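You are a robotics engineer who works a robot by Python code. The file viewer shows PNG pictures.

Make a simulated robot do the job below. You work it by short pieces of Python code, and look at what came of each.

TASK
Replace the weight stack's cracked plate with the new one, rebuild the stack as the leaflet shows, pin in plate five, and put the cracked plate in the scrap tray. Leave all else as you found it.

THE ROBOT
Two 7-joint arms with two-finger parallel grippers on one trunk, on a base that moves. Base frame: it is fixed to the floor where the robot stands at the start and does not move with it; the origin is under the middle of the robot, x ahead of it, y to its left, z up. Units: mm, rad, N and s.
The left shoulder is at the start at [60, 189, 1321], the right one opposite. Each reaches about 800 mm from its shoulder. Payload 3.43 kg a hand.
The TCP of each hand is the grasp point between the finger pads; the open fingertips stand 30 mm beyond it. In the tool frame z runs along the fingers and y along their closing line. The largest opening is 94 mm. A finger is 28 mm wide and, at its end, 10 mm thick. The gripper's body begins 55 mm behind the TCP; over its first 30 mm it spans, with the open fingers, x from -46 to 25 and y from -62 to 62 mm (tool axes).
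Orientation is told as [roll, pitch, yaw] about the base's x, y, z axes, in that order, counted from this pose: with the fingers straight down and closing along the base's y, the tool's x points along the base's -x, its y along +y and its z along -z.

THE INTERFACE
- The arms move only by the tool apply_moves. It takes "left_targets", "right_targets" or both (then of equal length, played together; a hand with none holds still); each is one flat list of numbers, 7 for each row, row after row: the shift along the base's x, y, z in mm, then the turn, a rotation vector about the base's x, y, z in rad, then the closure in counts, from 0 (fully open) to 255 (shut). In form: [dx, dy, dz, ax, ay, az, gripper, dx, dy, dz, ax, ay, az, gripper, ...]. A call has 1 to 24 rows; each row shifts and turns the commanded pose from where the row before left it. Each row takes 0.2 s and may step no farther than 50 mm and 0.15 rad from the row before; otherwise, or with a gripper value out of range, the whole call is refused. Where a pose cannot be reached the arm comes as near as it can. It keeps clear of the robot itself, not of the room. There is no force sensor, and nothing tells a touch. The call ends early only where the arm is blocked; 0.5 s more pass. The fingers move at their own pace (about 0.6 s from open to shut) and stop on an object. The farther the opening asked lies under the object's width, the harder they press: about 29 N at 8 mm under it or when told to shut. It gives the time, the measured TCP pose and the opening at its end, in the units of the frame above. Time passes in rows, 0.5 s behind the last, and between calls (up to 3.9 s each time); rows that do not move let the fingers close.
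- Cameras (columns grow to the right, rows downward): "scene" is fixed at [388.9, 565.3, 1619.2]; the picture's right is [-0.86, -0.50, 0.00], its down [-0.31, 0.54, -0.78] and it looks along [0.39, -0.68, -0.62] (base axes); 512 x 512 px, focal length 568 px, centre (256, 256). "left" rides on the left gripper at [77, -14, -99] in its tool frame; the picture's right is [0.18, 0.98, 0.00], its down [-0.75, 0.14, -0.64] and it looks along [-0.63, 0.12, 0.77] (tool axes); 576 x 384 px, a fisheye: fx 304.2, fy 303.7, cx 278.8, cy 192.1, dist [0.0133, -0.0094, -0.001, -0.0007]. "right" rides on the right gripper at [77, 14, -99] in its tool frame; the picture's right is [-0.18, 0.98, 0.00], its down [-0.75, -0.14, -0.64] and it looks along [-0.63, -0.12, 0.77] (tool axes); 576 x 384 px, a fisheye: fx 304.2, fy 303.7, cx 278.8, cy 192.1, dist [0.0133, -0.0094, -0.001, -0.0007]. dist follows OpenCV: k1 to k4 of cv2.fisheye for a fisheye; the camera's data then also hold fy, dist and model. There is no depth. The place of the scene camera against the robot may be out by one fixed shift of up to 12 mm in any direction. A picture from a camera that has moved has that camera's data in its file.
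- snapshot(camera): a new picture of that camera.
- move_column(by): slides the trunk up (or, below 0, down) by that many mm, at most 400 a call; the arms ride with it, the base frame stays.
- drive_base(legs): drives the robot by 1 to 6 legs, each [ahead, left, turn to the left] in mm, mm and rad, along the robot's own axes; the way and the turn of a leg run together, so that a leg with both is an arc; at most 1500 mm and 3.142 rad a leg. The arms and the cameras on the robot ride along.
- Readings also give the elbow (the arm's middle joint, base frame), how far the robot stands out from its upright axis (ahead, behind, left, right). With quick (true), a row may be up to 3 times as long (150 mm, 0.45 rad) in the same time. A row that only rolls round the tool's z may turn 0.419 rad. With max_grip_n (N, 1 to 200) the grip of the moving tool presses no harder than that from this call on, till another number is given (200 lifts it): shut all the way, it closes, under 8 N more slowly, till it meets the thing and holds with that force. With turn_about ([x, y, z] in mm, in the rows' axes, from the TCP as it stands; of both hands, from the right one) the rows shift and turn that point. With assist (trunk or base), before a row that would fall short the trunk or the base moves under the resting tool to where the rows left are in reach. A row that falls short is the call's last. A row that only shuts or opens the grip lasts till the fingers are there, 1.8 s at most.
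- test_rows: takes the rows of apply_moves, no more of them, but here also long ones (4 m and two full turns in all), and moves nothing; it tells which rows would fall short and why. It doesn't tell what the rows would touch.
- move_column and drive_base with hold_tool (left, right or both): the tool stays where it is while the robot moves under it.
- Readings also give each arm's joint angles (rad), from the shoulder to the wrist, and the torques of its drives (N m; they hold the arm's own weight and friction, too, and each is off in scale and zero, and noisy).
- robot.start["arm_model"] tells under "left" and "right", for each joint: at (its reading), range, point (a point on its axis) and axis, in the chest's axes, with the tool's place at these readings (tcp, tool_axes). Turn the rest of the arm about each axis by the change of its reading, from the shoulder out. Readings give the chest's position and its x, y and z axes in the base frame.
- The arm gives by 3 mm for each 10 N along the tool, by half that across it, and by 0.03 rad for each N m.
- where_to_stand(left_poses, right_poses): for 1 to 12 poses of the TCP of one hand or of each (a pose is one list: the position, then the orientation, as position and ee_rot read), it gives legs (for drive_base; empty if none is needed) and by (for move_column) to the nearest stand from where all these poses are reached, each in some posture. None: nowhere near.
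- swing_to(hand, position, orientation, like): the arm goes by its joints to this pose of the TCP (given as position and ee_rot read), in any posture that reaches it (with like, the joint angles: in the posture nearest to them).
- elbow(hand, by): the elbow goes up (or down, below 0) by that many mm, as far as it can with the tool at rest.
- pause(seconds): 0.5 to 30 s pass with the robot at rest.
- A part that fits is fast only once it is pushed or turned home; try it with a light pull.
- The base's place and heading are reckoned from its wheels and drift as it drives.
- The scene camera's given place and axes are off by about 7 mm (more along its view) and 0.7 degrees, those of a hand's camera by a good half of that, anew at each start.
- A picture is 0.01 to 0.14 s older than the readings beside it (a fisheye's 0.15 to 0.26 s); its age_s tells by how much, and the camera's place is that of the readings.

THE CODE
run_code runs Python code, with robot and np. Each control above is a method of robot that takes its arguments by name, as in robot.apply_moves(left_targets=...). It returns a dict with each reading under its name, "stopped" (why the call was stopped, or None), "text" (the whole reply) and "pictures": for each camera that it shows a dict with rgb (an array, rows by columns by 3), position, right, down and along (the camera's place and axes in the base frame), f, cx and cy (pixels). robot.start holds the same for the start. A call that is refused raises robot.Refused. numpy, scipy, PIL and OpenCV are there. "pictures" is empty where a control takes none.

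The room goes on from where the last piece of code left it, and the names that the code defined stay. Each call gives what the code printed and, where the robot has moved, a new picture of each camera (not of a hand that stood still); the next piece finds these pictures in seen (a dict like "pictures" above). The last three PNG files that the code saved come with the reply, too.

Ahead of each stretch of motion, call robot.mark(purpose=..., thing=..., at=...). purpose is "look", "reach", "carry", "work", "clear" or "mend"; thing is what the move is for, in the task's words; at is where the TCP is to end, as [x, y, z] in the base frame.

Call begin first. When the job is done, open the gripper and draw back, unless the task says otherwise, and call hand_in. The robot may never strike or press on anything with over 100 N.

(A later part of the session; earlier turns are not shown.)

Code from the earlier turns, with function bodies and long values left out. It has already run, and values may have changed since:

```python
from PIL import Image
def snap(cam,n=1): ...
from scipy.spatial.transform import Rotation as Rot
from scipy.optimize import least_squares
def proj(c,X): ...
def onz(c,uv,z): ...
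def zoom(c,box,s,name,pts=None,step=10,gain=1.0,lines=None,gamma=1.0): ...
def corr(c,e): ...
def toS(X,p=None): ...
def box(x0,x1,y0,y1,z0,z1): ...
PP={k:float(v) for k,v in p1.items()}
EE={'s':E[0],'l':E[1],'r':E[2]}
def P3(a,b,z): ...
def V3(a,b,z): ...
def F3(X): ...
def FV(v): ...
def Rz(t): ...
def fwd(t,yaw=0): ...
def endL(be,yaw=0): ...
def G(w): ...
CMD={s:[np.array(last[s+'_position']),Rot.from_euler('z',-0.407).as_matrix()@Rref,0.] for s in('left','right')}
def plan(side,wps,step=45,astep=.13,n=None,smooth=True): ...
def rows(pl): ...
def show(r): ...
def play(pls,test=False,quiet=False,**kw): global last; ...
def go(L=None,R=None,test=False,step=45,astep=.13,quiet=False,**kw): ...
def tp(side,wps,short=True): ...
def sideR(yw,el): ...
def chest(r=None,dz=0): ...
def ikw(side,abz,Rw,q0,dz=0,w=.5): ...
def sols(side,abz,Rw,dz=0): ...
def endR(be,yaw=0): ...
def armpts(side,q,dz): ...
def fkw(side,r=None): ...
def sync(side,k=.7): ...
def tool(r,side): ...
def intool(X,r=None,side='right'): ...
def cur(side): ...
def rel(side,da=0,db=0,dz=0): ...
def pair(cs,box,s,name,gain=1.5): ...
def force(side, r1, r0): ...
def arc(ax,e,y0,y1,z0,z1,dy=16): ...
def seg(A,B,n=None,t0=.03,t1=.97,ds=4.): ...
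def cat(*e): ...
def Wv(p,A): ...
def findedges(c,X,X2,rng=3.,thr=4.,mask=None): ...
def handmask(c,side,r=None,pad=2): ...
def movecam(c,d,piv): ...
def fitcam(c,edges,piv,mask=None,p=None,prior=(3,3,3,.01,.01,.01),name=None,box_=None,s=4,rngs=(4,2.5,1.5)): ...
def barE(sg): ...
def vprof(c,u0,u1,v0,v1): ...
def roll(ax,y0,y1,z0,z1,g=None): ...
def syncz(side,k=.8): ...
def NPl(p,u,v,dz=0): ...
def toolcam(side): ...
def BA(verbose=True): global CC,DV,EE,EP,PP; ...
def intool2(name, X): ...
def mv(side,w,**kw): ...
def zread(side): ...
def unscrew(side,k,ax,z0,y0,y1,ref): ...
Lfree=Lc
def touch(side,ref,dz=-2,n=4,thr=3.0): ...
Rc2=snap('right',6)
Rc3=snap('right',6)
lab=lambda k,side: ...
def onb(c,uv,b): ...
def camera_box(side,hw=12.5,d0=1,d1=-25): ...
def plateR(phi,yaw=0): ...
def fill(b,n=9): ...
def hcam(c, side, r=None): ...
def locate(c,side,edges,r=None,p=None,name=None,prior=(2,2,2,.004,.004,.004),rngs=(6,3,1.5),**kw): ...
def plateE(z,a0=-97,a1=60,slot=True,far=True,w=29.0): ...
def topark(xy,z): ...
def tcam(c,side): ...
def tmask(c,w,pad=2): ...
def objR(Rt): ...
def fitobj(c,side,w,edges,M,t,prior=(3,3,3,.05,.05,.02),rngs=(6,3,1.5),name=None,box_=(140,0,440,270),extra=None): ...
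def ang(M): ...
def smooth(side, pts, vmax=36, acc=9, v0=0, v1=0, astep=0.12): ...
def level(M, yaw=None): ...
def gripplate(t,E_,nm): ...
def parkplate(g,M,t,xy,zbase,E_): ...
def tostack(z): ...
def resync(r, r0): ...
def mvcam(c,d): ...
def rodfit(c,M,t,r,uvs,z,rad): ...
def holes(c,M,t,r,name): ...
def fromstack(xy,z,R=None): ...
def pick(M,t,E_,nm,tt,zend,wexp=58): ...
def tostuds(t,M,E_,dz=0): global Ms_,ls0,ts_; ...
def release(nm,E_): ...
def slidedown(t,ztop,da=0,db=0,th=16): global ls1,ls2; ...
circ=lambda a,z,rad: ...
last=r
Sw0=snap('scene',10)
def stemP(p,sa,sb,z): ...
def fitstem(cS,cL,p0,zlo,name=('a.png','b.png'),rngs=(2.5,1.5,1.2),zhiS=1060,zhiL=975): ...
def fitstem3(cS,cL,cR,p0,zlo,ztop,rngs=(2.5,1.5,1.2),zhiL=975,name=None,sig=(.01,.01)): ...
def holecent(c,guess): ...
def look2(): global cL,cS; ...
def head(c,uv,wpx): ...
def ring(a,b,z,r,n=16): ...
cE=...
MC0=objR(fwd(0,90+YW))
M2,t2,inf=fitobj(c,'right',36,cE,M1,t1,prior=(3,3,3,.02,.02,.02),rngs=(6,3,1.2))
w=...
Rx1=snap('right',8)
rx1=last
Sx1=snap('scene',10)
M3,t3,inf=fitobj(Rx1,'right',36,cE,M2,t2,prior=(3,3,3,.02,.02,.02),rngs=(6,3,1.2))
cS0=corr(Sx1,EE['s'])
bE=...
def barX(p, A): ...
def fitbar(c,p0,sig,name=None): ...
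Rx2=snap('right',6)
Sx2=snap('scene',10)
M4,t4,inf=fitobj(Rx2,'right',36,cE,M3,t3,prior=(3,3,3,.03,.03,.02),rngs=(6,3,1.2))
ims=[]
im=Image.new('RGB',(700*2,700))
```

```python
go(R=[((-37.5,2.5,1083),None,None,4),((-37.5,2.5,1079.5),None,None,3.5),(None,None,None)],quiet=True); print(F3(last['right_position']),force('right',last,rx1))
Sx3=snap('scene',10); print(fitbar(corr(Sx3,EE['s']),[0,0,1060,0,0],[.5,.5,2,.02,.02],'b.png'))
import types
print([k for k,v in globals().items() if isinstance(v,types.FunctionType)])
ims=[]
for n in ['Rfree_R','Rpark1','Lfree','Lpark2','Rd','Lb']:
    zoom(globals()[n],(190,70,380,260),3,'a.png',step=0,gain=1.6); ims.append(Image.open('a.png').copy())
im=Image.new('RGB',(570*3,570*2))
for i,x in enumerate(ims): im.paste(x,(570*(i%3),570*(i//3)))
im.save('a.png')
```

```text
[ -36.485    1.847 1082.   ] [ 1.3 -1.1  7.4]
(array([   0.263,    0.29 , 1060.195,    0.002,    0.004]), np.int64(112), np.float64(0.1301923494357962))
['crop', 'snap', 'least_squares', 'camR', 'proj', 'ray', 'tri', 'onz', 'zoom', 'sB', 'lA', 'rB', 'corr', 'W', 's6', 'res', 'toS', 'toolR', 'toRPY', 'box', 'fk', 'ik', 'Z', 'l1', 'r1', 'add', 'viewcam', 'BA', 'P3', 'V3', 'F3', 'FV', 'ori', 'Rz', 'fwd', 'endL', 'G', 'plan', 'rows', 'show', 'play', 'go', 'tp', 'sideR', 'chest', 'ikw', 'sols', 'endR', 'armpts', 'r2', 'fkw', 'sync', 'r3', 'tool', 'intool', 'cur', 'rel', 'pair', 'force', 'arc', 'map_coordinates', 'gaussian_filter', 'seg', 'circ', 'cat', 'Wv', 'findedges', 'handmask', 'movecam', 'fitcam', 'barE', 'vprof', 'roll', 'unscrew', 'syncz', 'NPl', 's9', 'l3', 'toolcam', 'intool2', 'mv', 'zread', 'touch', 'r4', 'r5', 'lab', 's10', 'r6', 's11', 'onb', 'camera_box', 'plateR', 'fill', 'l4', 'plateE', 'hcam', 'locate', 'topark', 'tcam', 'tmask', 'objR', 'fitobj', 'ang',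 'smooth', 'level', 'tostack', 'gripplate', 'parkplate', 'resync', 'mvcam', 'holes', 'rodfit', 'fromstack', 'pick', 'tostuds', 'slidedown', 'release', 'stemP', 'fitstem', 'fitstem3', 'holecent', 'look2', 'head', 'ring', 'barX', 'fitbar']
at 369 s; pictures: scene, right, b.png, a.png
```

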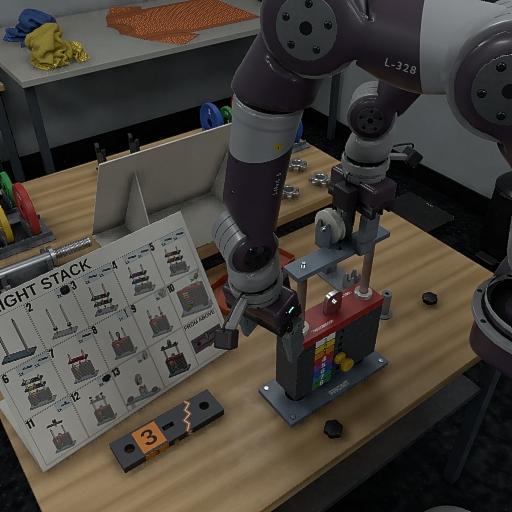

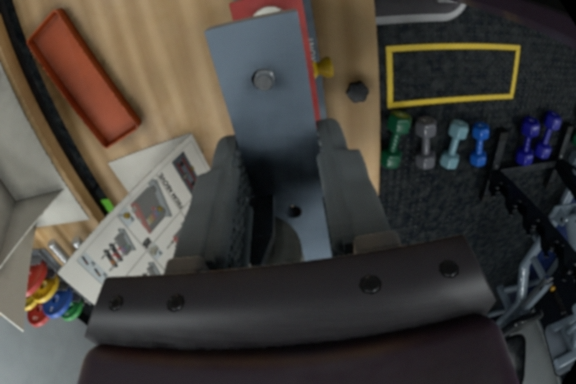

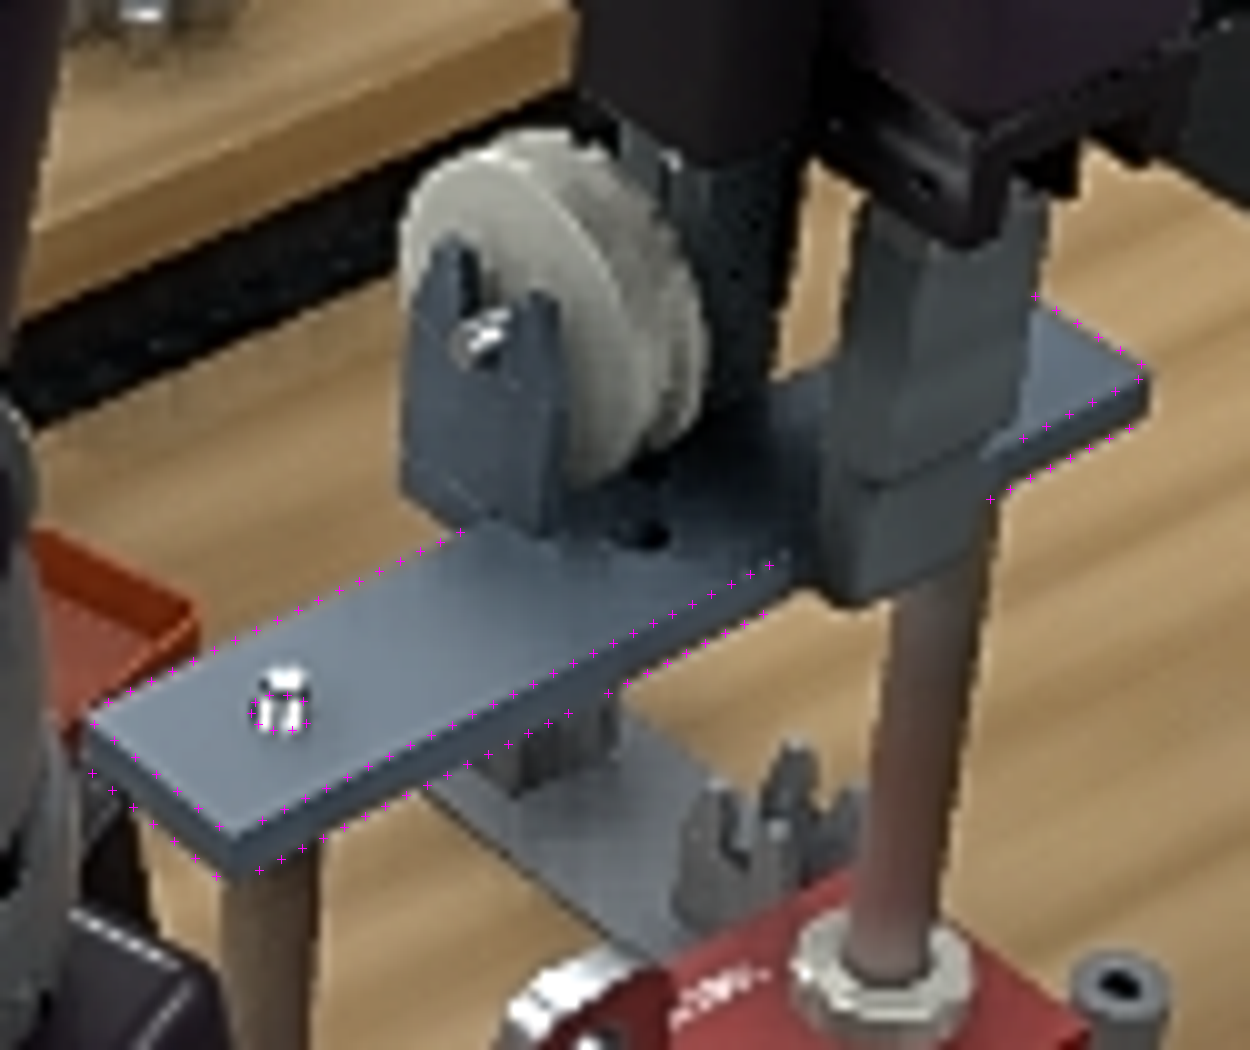

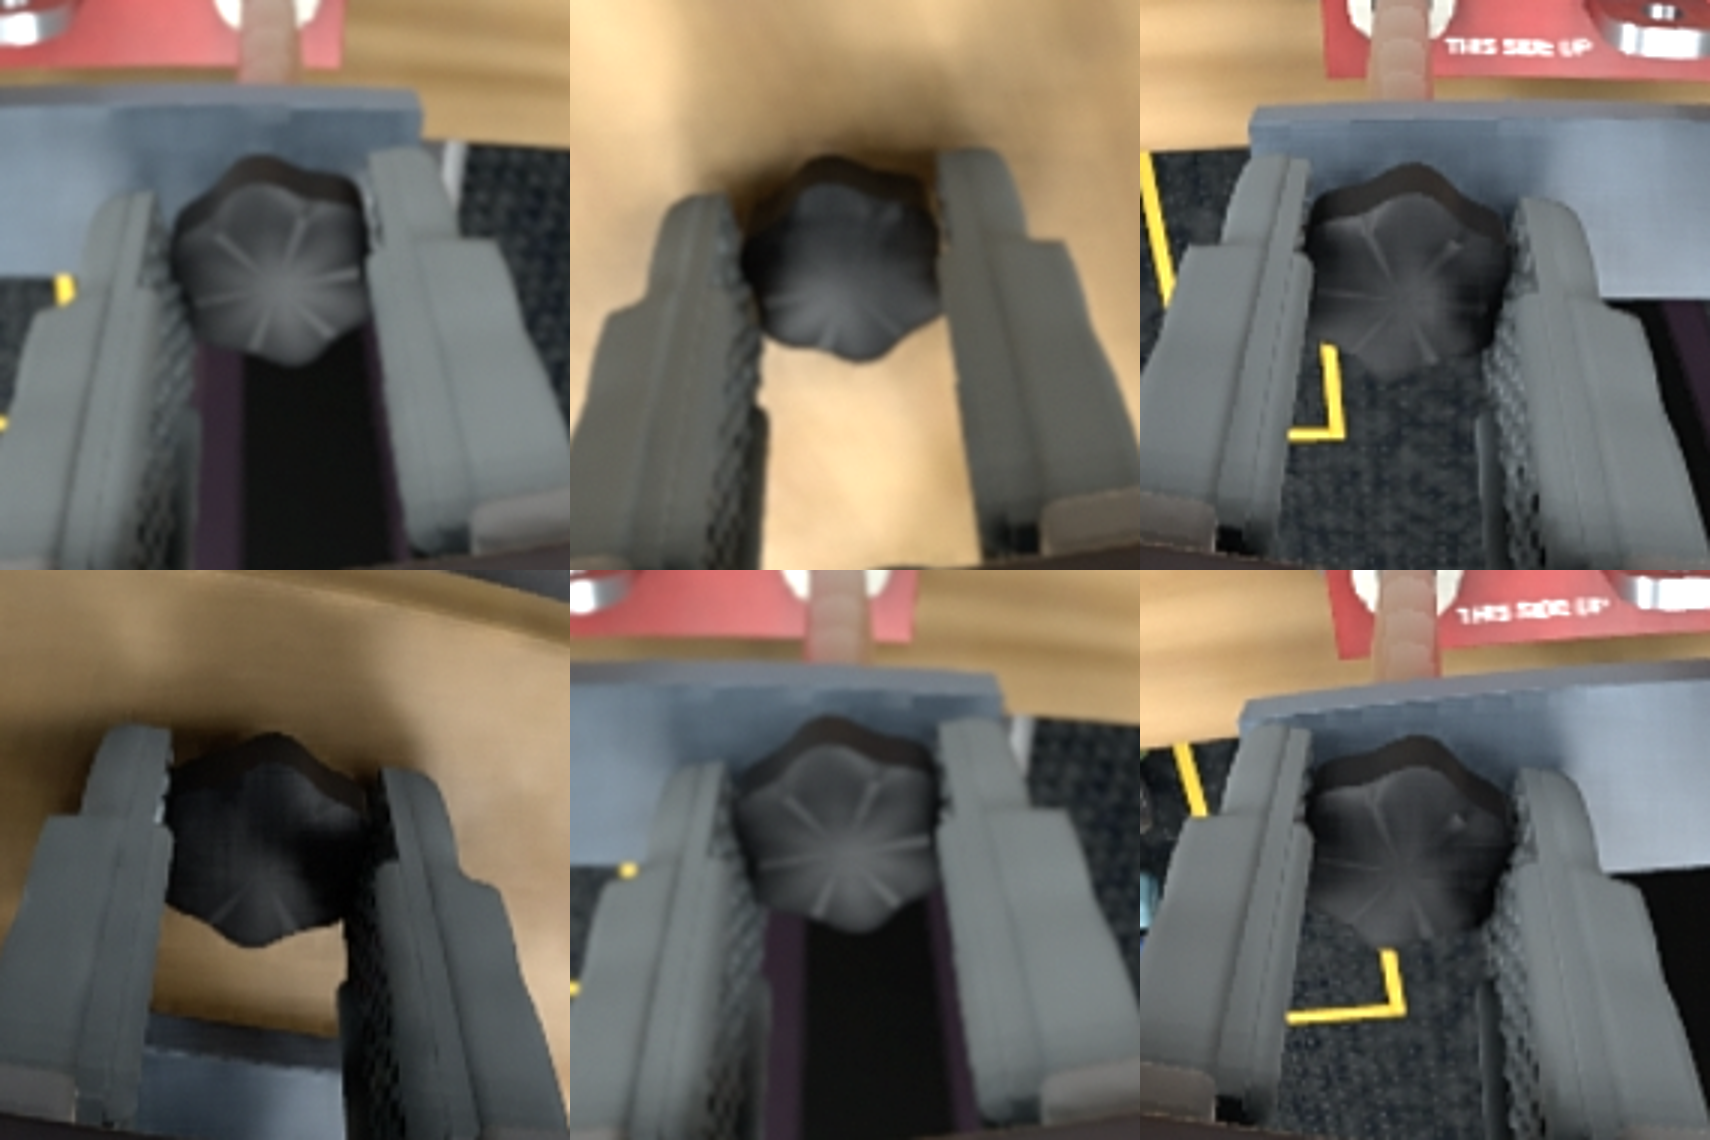

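```python
cS0=corr(Sx3,EE['s'])
T_,R_=tool(last,'left'); Lb_=[np.array(l)@R_.T+T_+V3(3.5,-1.5,0) for l in box(-46,25,-62,62,-85,-55)]
zoom(cS0,(200,250,330,370),9,'a.png',lines=Lb_,step=0,gain=1.8)
T_,R_=tool(last,'right'); Lb_=[np.array(l)@R_.T+T_+V3(2,-1,0) for l in box(-46,25,-62,62,-85,-55)]
zoom(cS0,(315,130,430,250),9,'b.png',lines=Lb_,step=0,gain=1.8)
print(toS(onz(cS0,(333,427.5),752),PP),toS(onz(cS0,(429.8,297),752),PP))
```

```text
[ 68.687 -99.614 752.   ] [-337.469   25.87   752.   ]
at 369 s; pictures: a.png, b.png
```

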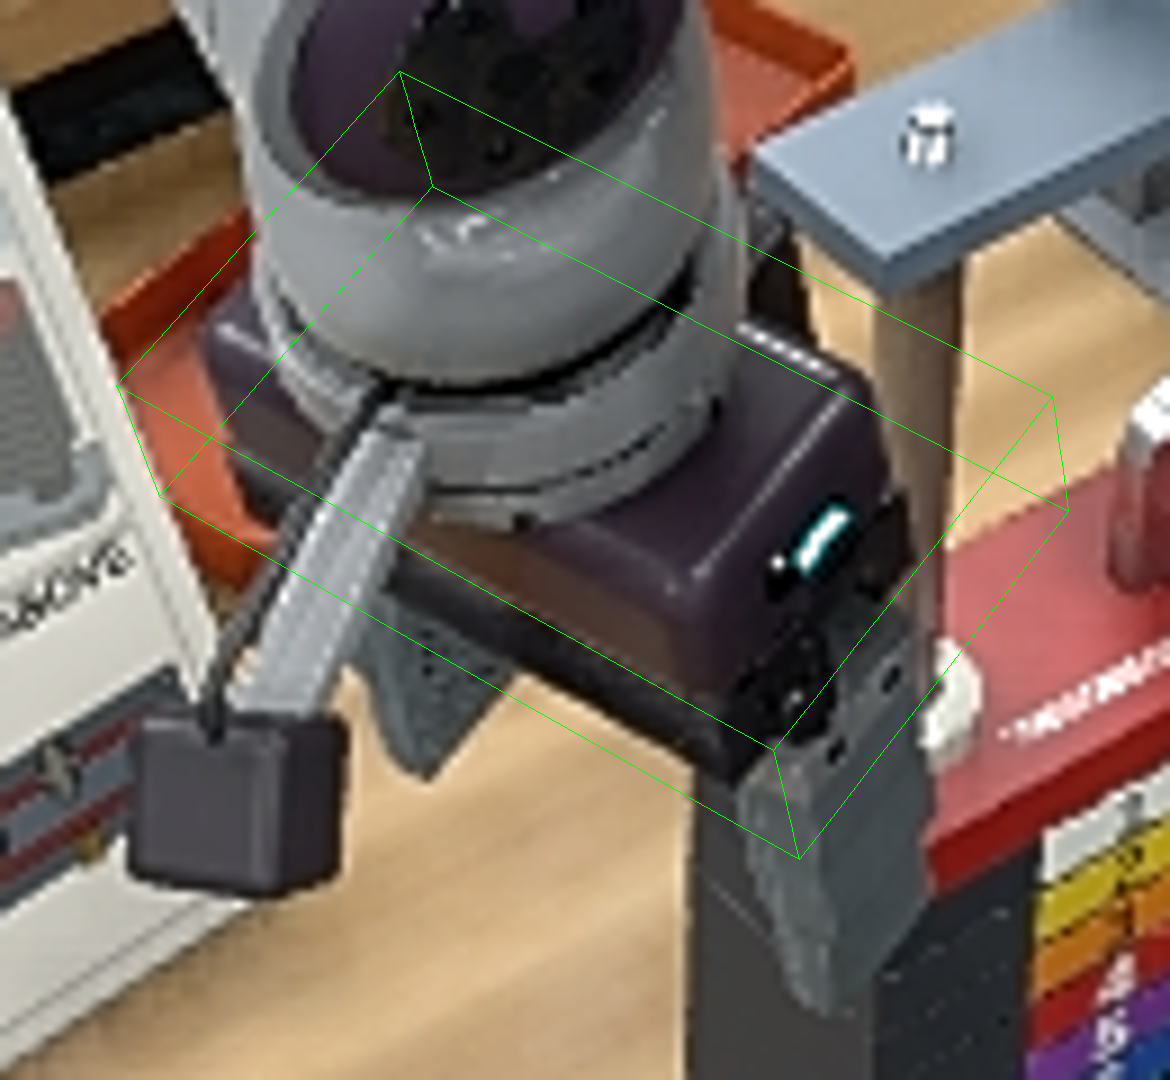

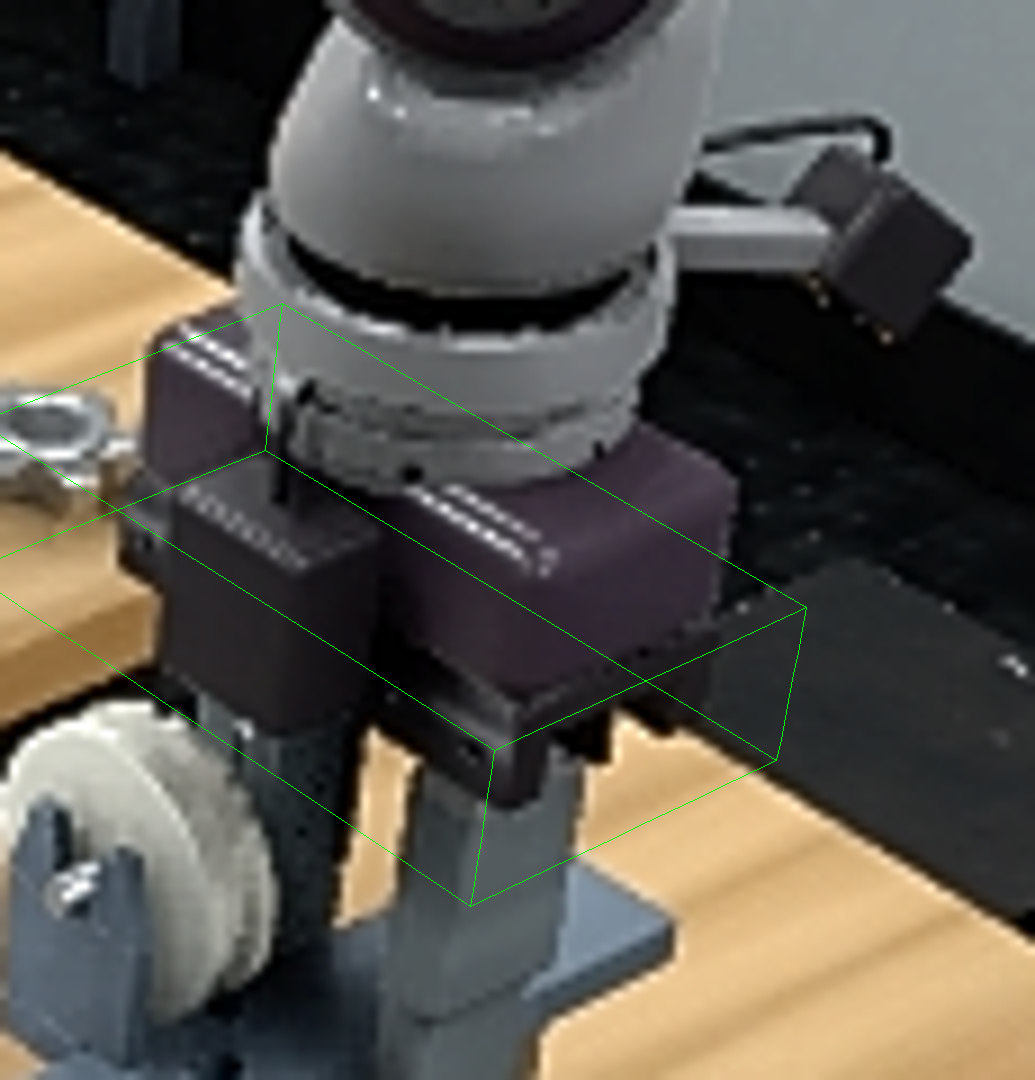

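```python
robot.mark(purpose="clear",thing="crossbar",at=list(P3(-40,2.5,1128)))
go(R=[((-37.5,2.5,1081.5),None,G(56))],quiet=True); print(last['right_grip_width'])
wr=smooth('right',[((-41,2.5,1132),None,22),((-270,22,1115),fwd(0,78),90),((-337.5,27.5,960),fwd(0,75),70),((-337.5,27.5,813),fwd(0,75))],vmax=46,acc=14)
wl=smooth('left',[((160,-92,960),fwd(0,-40),50),((66,-98,880),fwd(0,0),45),((66,-98,812),fwd(0,0))],vmax=30,acc=9,astep=.14)
wr=[(x[0],x[1],G(56) if i<4 else G(50),50) for i,x in enumerate(wr)]; wl=[(x[0],x[1],G(50),50) for x in wl]
def both(wl,wr,test=False,hold=1,**kw):
    n=max(len(wl),len(wr))+hold
    wl=wl+[(None,None,None)]*(n-len(wl)); wr=wr+[(None,None,None)]*(n-len(wr))
    if test:
        pl={'left':plan('left',wl,45,.151),'right':plan('right',wr,45,.151)}; print(len(pl['left']),len(pl['right']))
        return robot.test_rows(**{s+'_targets':[float(x) for r in rows(pl[s])[:24] for x in r] for s in pl})['text']
    return go(L=wl,R=wr,astep=.151,**kw)
print(len(wl),len(wr)); tx=both(wl,wr,test=True); print(tx)
if 'fall short' not in tx:
    robot.mark(purpose="reach",thing="both knobs",at=list(P3(-337.5,27.5,773)))
    both(wl,wr)
    Rk0=snap('right',6); Lk0=snap('left',6); rk0=last
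    ims=[]
    for n in [Lk0,Rk0]:
        zoom(n,(200,70,360,200),5,'a.png',step=10,gain=1.6); ims.append(Image.open('a.png').copy())
    im=Image.new('RGB',(1600,650))
    for i,x in enumerate(ims): im.paste(x,(800*i,0))
    im.save('a.png')
```

```text
55.8
16 17
19 19
every row is in reach
left at [ 67.4 -95.8 810.2] err [ 1.4  2.2 -1.8] rot err deg [-0.17  0.06 -0.18] w 50.3 q [0.019, 0.855, 1.51, 0.771, 1.768, -0.002, -1.799] tq [-0.37, -10.23, -3.99, -0.84, 0.03, -0.06, 0.02] elbow [  64. -132. 1285.]
right at [-337.1   25.1  811. ] err [ 0.4 -2.4 -2. ] rot err deg [ 0.07 -0.04  0.16] w 49.7 q [0.063, 1.285, 0.602, 1.129, -0.012, 0.124, -1.353] tq [0.27, -15.51, -6.99, -2.21, 0.02, 0.07, 0.03] elbow [-331.  -45. 1281.]
t 374.6 stopped None chest [-129.9 -394.7 1320.2]
at 375 s; pictures: scene, right, left, a.png
```

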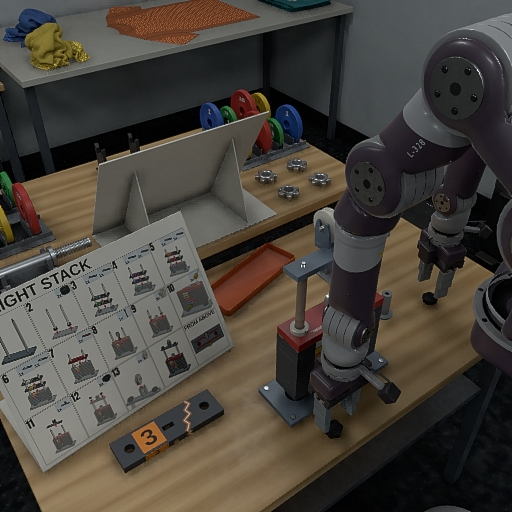

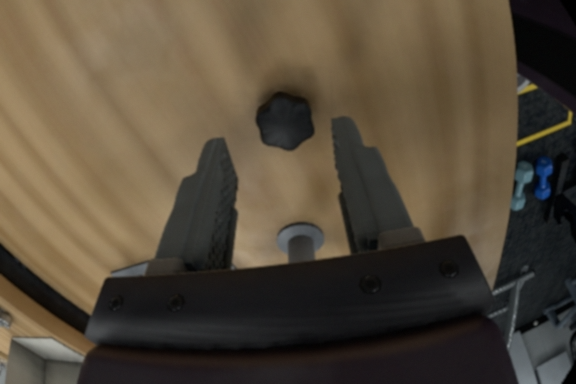

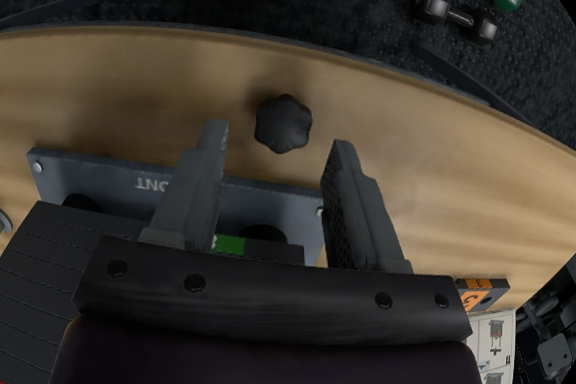

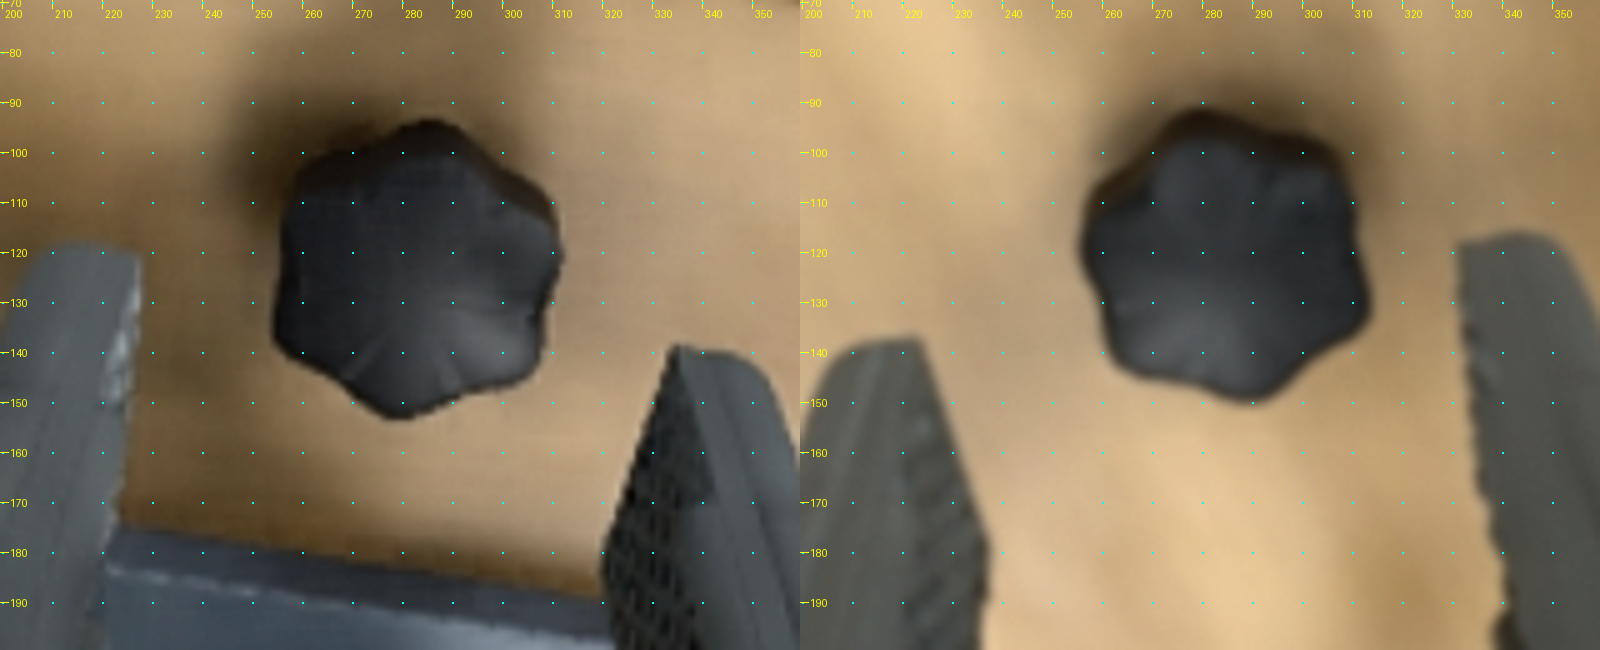

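```python
KS=np.array([17.2,1.2,10.])   # mean radius, lobe, height of the lobed rim
thN=np.radians(np.arange(-52,53,4.)); thF=np.radians(np.arange(180-72,180+73,4.))
def knobX(p,ks,th,low):
    r_=ks[0]+ks[1]*np.cos(6*(th-p[3])); X=np.c_[r_*np.cos(th),r_*np.sin(th),np.full(len(th),ks[2]*low)]
    if len(p)>4: X=X@Rot.from_rotvec([0,p[4],0]).as_matrix().T
    return X+p[:3]
def knobobs(c,side,w,p,ks,rng):
    ct=tcam(c,side); m=tmask(ct,w,1); o=[]
    for th,low in((thN,1),(thF,0)):
        q,n,ok=findedges(ct,knobX(p,ks,th,low),knobX(p,ks,th+.02,low),rng,mask=m,thr=6); o.append((ct,th[ok],low,q[ok],n[ok]))
    return o
def knobres(o,p,ks): return np.concatenate([((proj(ct,knobX(p,ks,th,low))-q)*n).sum(1)/.35 for ct,th,low,q,n in o if len(th)])
def fitknob(c,side,w,p0,sig=(3,3,3,.1),name=None,rngs=(5,2.5,1.5)):
    p=np.array(p0,float)
    for rng in rngs:
        o=knobobs(c,side,w,p,KS,rng); so=least_squares(lambda p:np.r_[knobres(o,p,KS),(p-p0)/np.array(sig)],p,loss='cauchy',x_scale=sig); p=so.x
    if name: zoom(tcam(c,side),(230,80,340,210),6,name,pts=np.vstack([knobX(p,KS,th,low) for ct,th,low,q,n in o]),step=0,gain=1.8)
    return p,sum(len(x[1]) for x in o),round(float(np.median(abs(so.fun))*.35),2)
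KV=[('Lk0','left',50,(0,0,57,0)),('Rk0','right',50,(0,2,58,0)),('Lpark2','left',33,(0,0,19,0)),('Rpark1','right',33,(0,0,22,0)),('Lfree','left',32,(0,0,17,0)),('Rfree_R','right',32,(0,0,20,0)),('Rd','right',32,(0,0,19,0)),('Lb','left',32,(0,0,17,0))]
P=[fitknob(globals()[n],s,w_,p0)[0] for n,s,w_,p0 in KV]
for it in range(3):
    O=[knobobs(globals()[n],s,w_,p,KS,2) for (n,s,w_,p0),p in zip(KV,P)]
    def f(v):
        ks=v[:3]; pp=v[3:].reshape(-1,4)
        return np.concatenate([knobres(o,p,ks) for o,p in zip(O,pp)]+[[(ks[0]+ks[1]-18.3)/.15]]+[(p-np.array(k[3]))/[3,3,3,.1] for p,k in zip(pp,KV)])
    so=least_squares(f,np.r_[KS,np.ravel(P)],loss='cauchy'); KS=so.x[:3]; P=so.x[3:].reshape(-1,4)
print(KS)
for k,p in zip(KV,P): print(k[0],p)
ims=[]
for k,p in list(zip(KV,P))[:6]:
    print(fitknob(globals()[k[0]],k[1],k[2],p,name='a.png',rngs=(1.5,))); ims.append(Image.open('a.png').copy().resize((550,650)))
im=Image.new('RGB',(1650,1300))
for i,x in enumerate(ims): im.paste(x,(550*(i%3),650*(i//3)))
im.save('a.png')
```

```text
[16.335  1.152 10.382]
Lk0 [-0.662  3.264 55.211 -0.043]
Rk0 [-3.154  1.779 59.293 -0.039]
Lpark2 [ 6.447 -0.841  7.239 -0.054]
Rpark1 [ 6.643  0.509  9.802 -0.034]
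Lfree [-1.451  0.361 16.536 -0.05 ]
Rfree_R [-3.329 -0.667 21.589 -0.036]
Rd [-0.552 -0.571 19.15   0.009]
Lb [-1.203  0.372 15.684  0.006]
(array([-0.658,  3.264, 55.204, -0.043]), 64, 0.08)
(array([-3.163,  1.778, 59.309, -0.039]), 64, 0.06)
(array([ 6.398, -0.854,  7.297, -0.055]), 28, 0.11)
(array([ 6.47 ,  0.477, 10.024, -0.042]), 40, 0.18)
(array([-1.422,  0.356, 16.476, -0.049]), 44, 0.1)
(array([-3.332, -0.665, 21.59 , -0.036]), 50, 0.13)
at 375 s; pictures: a.png
```

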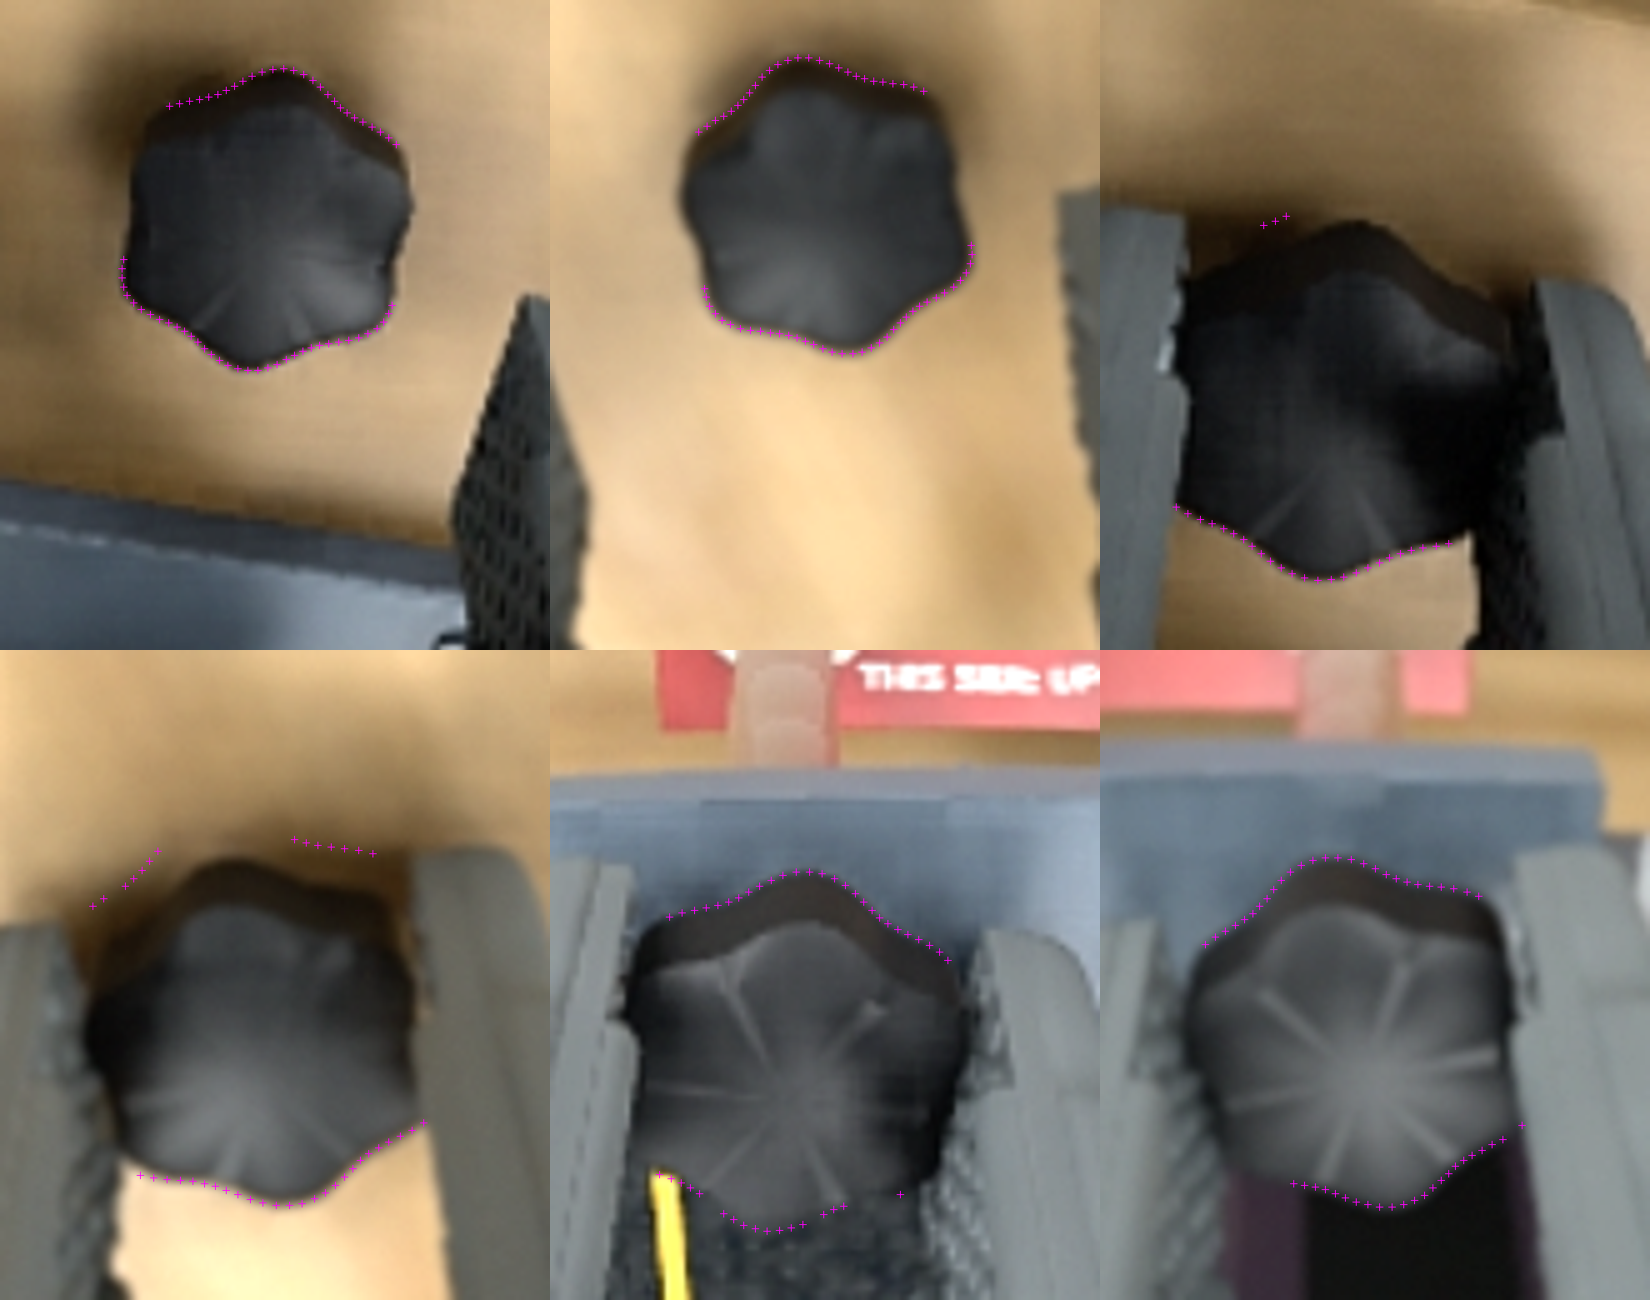

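```python
pl_,_,_=fitknob(Lk0,'left',50,(-1.3,3.2,56.3,-.04),sig=(3,3,.4,.1),rngs=(2,1.5)); pr_,_,_=fitknob(Rk0,'right',50,(-2.3,1.8,57.5,-.04),sig=(3,3,.4,.1),rngs=(2,1.5)); print(pl_,pr_)
ws={}
for s,p,tt in(('left',pl_,(0,.35,17.8)),('right',pr_,(0,-.6,17.8))):
    T_,R_=tool(last,s); g=cur(s)+FV(R_@(p[:3]-np.array(tt))); Rg=CMD[s][1]@Rot.from_rotvec([0,0,p[3]]).as_matrix(); print(s,g)
    ws[s]=smooth(s,[(tuple(g),Rg)],vmax=12,acc=6)
print(both(ws['left'],ws['right'],test=True))
both(ws['left'],ws['right'],hold=1,quiet=True); print(last['stopped'],last['left_joint angles'])
Rk1=snap('right',6); Lk1=snap('left',6); rk1=last
print(F3(last['left_position']),F3(last['right_position']))
ims=[]
for c,s in((Lk1,'left'),(Rk1,'right')):
    print(fitknob(c,s,50,(0,0,17,0),sig=(2,2,1,.1),name='a.png',rngs=(3,1.5))); ims.append(Image.open('a.png').copy())
im=Image.new('RGB',(1320,780))
for i,x in enumerate(ims): im.paste(x,(660*i,0))
im.save('a.png')
```

```text
[-0.695  3.271 55.277 -0.043] [-3.139  1.781 59.262 -0.039]
left [ 68.956 -97.183 774.528]
right [-333.885   25.952  771.537]
8 8
every row is in reach
None [0.037, 1.068, 1.442, 0.625, 1.761, -0.002, -1.765]
[ 70.668 -96.157 771.   ] [-333.28    23.859  770.   ]
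(array([ 0.412, -1.588, 16.323, -0.005]), 61, 0.08)
(array([ 0.786, -0.583, 15.88 ,  0.001]), 64, 0.1)
at 376 s; pictures: scene, right, left, a.png
```

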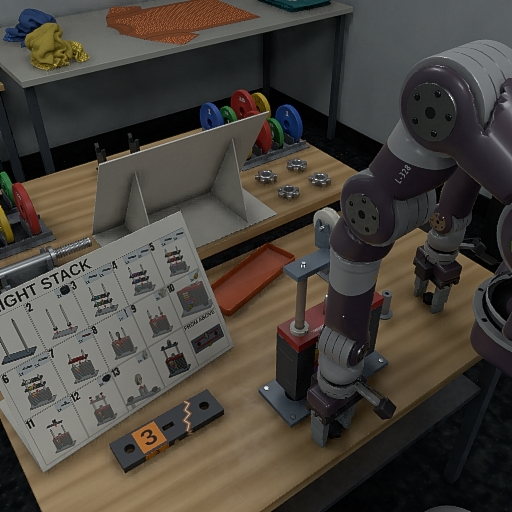

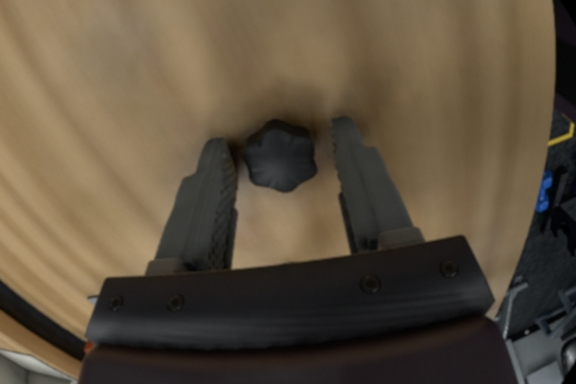

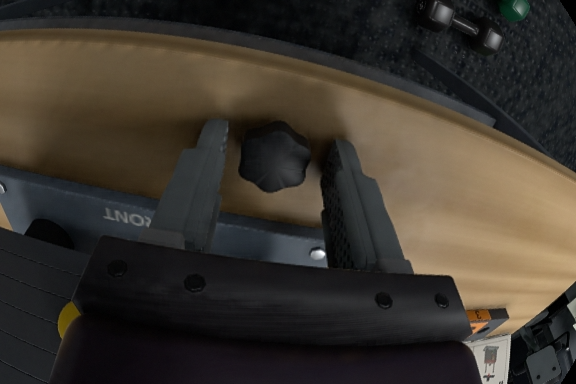

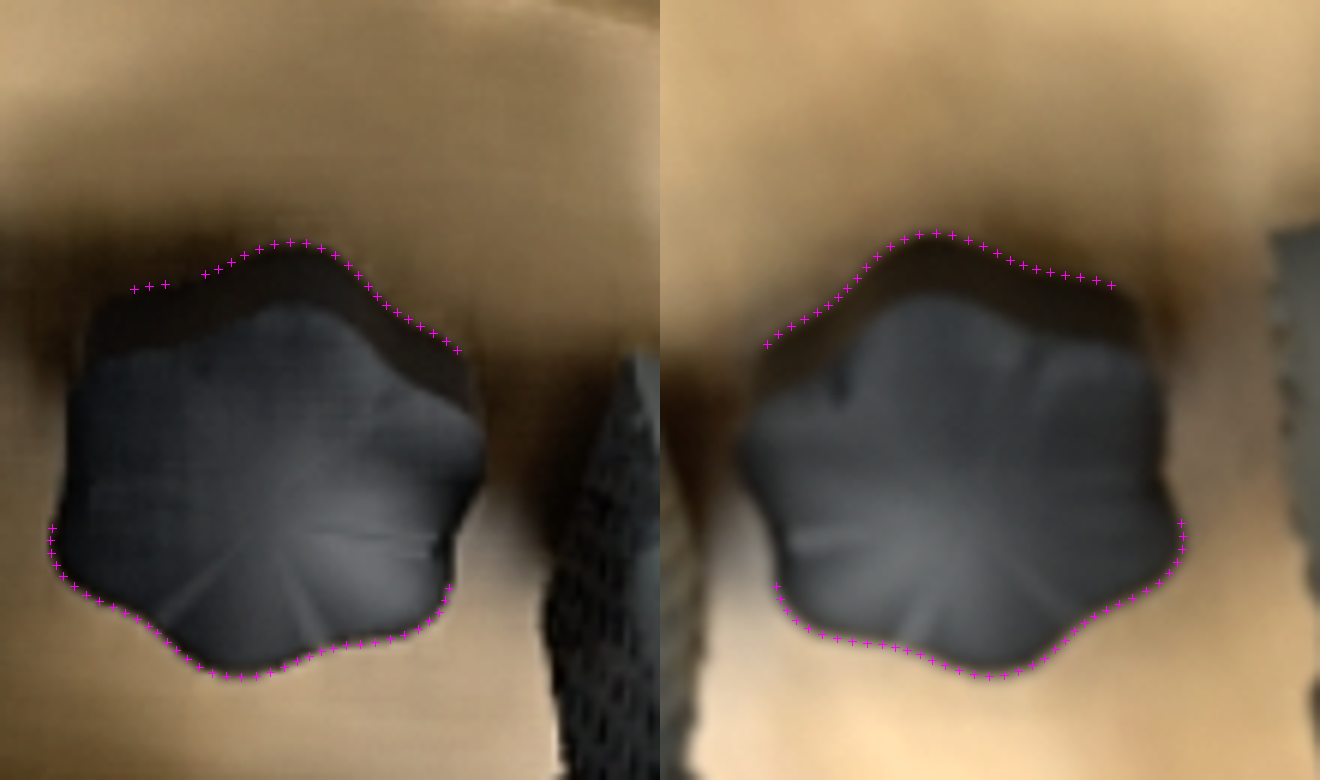

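```python
both([(rel('left',-1.2,0,0),None,255),(None,None,255)],[(None,None,255),(None,None,255)],hold=0,quiet=True); print(last['left_grip_width'],last['right_grip_width'])
robot.mark(purpose="carry",thing="both knobs",at=list(P3(70,3,1098)))
c0=cur('left'); c1=cur('right')
wl=smooth('left',[((c0[0],c0[1]-2,860),fwd(0,4),30),((72,-102,1030),fwd(0,88),60),((71,-70,1128),fwd(0,135),45),((70,3,1128),fwd(0,166),22),((70,3,1106),fwd(0,168))],vmax=40,acc=12,astep=.145)
wr=smooth('right',[((c1[0],c1[1],900),fwd(0,78),60),((-270,10,1125),fwd(0,140))],vmax=30,acc=9,astep=.145)
print(len(wl),len(wr)); print(np.round([x[0] for x in wl]))
go(L=wl,test=True,astep=.151); go(R=wr,test=True,astep=.151)
for c,s in((snap('left',5),'left'),(snap('right',5),'right')): print(fitknob(c,s,32.2,(0.3,0,16,0),sig=(1,1,.3,.05),rngs=(2,1.2)))
```

```text
32.2 32.4
26 16
[[  68.  -97.  781.]
 [  68.  -98.  799.]
 [  68.  -98.  828.]
 [  68.  -99.  863.]
 [  68.  -99.  879.]
 [  69. -100.  895.]
 [  69. -100.  912.]
 [  69. -100.  928.]
 [  70. -101.  945.]
 [  70. -101.  961.]
 [  71. -101.  977.]
 [  71. -101.  994.]
 [  71. -100. 1010.]
 [  72.  -98. 1026.]
 [  72.  -95. 1043.]
 [  72.  -92. 1060.]
 [  72.  -87. 1077.]
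 [  71.  -81. 1094.]
 [  71.  -74. 1109.]
 [  71.  -64. 1119.]
 [  71.  -50. 1126.]
 [  70.  -32. 1128.]
 [  70.  -13. 1128.]
 [  70.    2. 1123.]
 [  70.    3. 1111.]
 [  70.    3. 1106.]]
left 26 every row is in reach
right 16 every row is in reach
(array([ 0.439,  0.4  , 15.802, -0.001]), 52, 0.14)
(array([ 0.772, -0.618, 16.073,  0.004]), 53, 0.1)
at 377 s; pictures: scene, right, left
```

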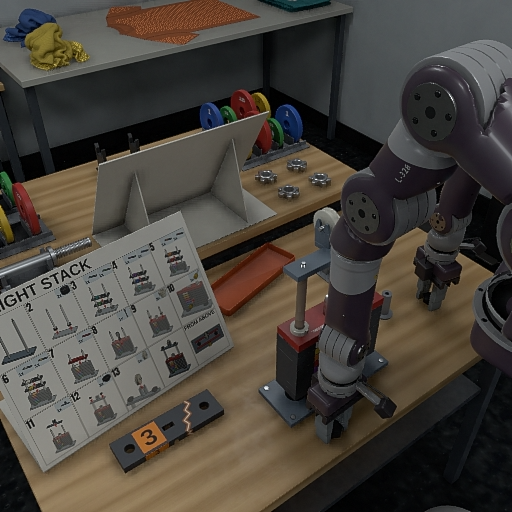

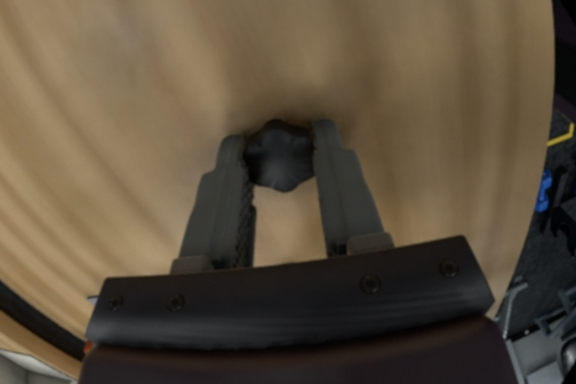

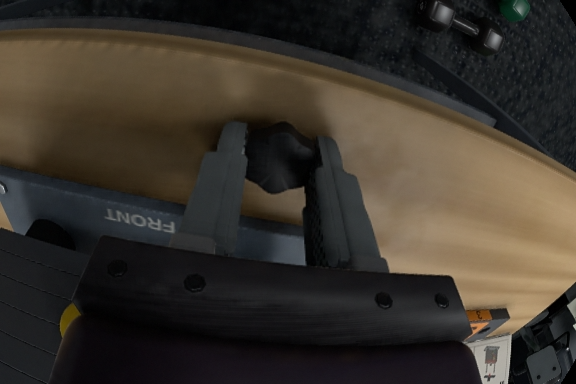

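```python
both(wl,wr,hold=2)
Lk2=snap('left',8); lk2=last; Sk2=snap('scene',8)
pk,_,_=fitknob(Lk2,'left',32.2,(0.4,.4,15.9,0),sig=(1,1,.3,.05),rngs=(2,1.2)); print(pk)
ims=[]
for n in [Lfree,Lk2]:
    zoom(n,(190,40,420,220),3.6,'a.png',step=10,gain=1.3); ims.append(Image.open('a.png').copy())
im=Image.new('RGB',(828*2,648))
for i,x in enumerate(ims): im.paste(x,(828*i,0))
im.save('a.png')
zoom(Sk2,(270,215,340,290),14,'b.png',step=10,gain=1.5)
```

```text
left at [  71.5    0.5 1120.3] err [ 1.5 -2.5 14.3] rot err deg [-1.53  3.35 -1.72] w 32.2 q [-0.014, 0.81, -0.204, 2.29, 2.868, -0.225, 0.03] tq [-0.46, -11.87, -6.7, -2.74, 0.09, -0.09, 0.0] elbow [  59. -106. 1578.]
right at [-269.6    8.8 1124. ] err [ 0.4 -1.2 -1. ] rot err deg [-0.07  0.09 -0.21] w 32.4 q [-0.127, 0.178, 0.946, 1.524, 0.003, 0.49, -2.304] tq [0.57, -10.82, -9.84, -4.15, 0.06, 0.14, -0.01] elbow [-294. -152. 1550.]
t 385.4 stopped None chest [-130.7 -395.6 1358.9]
[ 0.566  0.388 15.89   0.002]
at 385 s; pictures: scene, right, left, a.png, b.png
```

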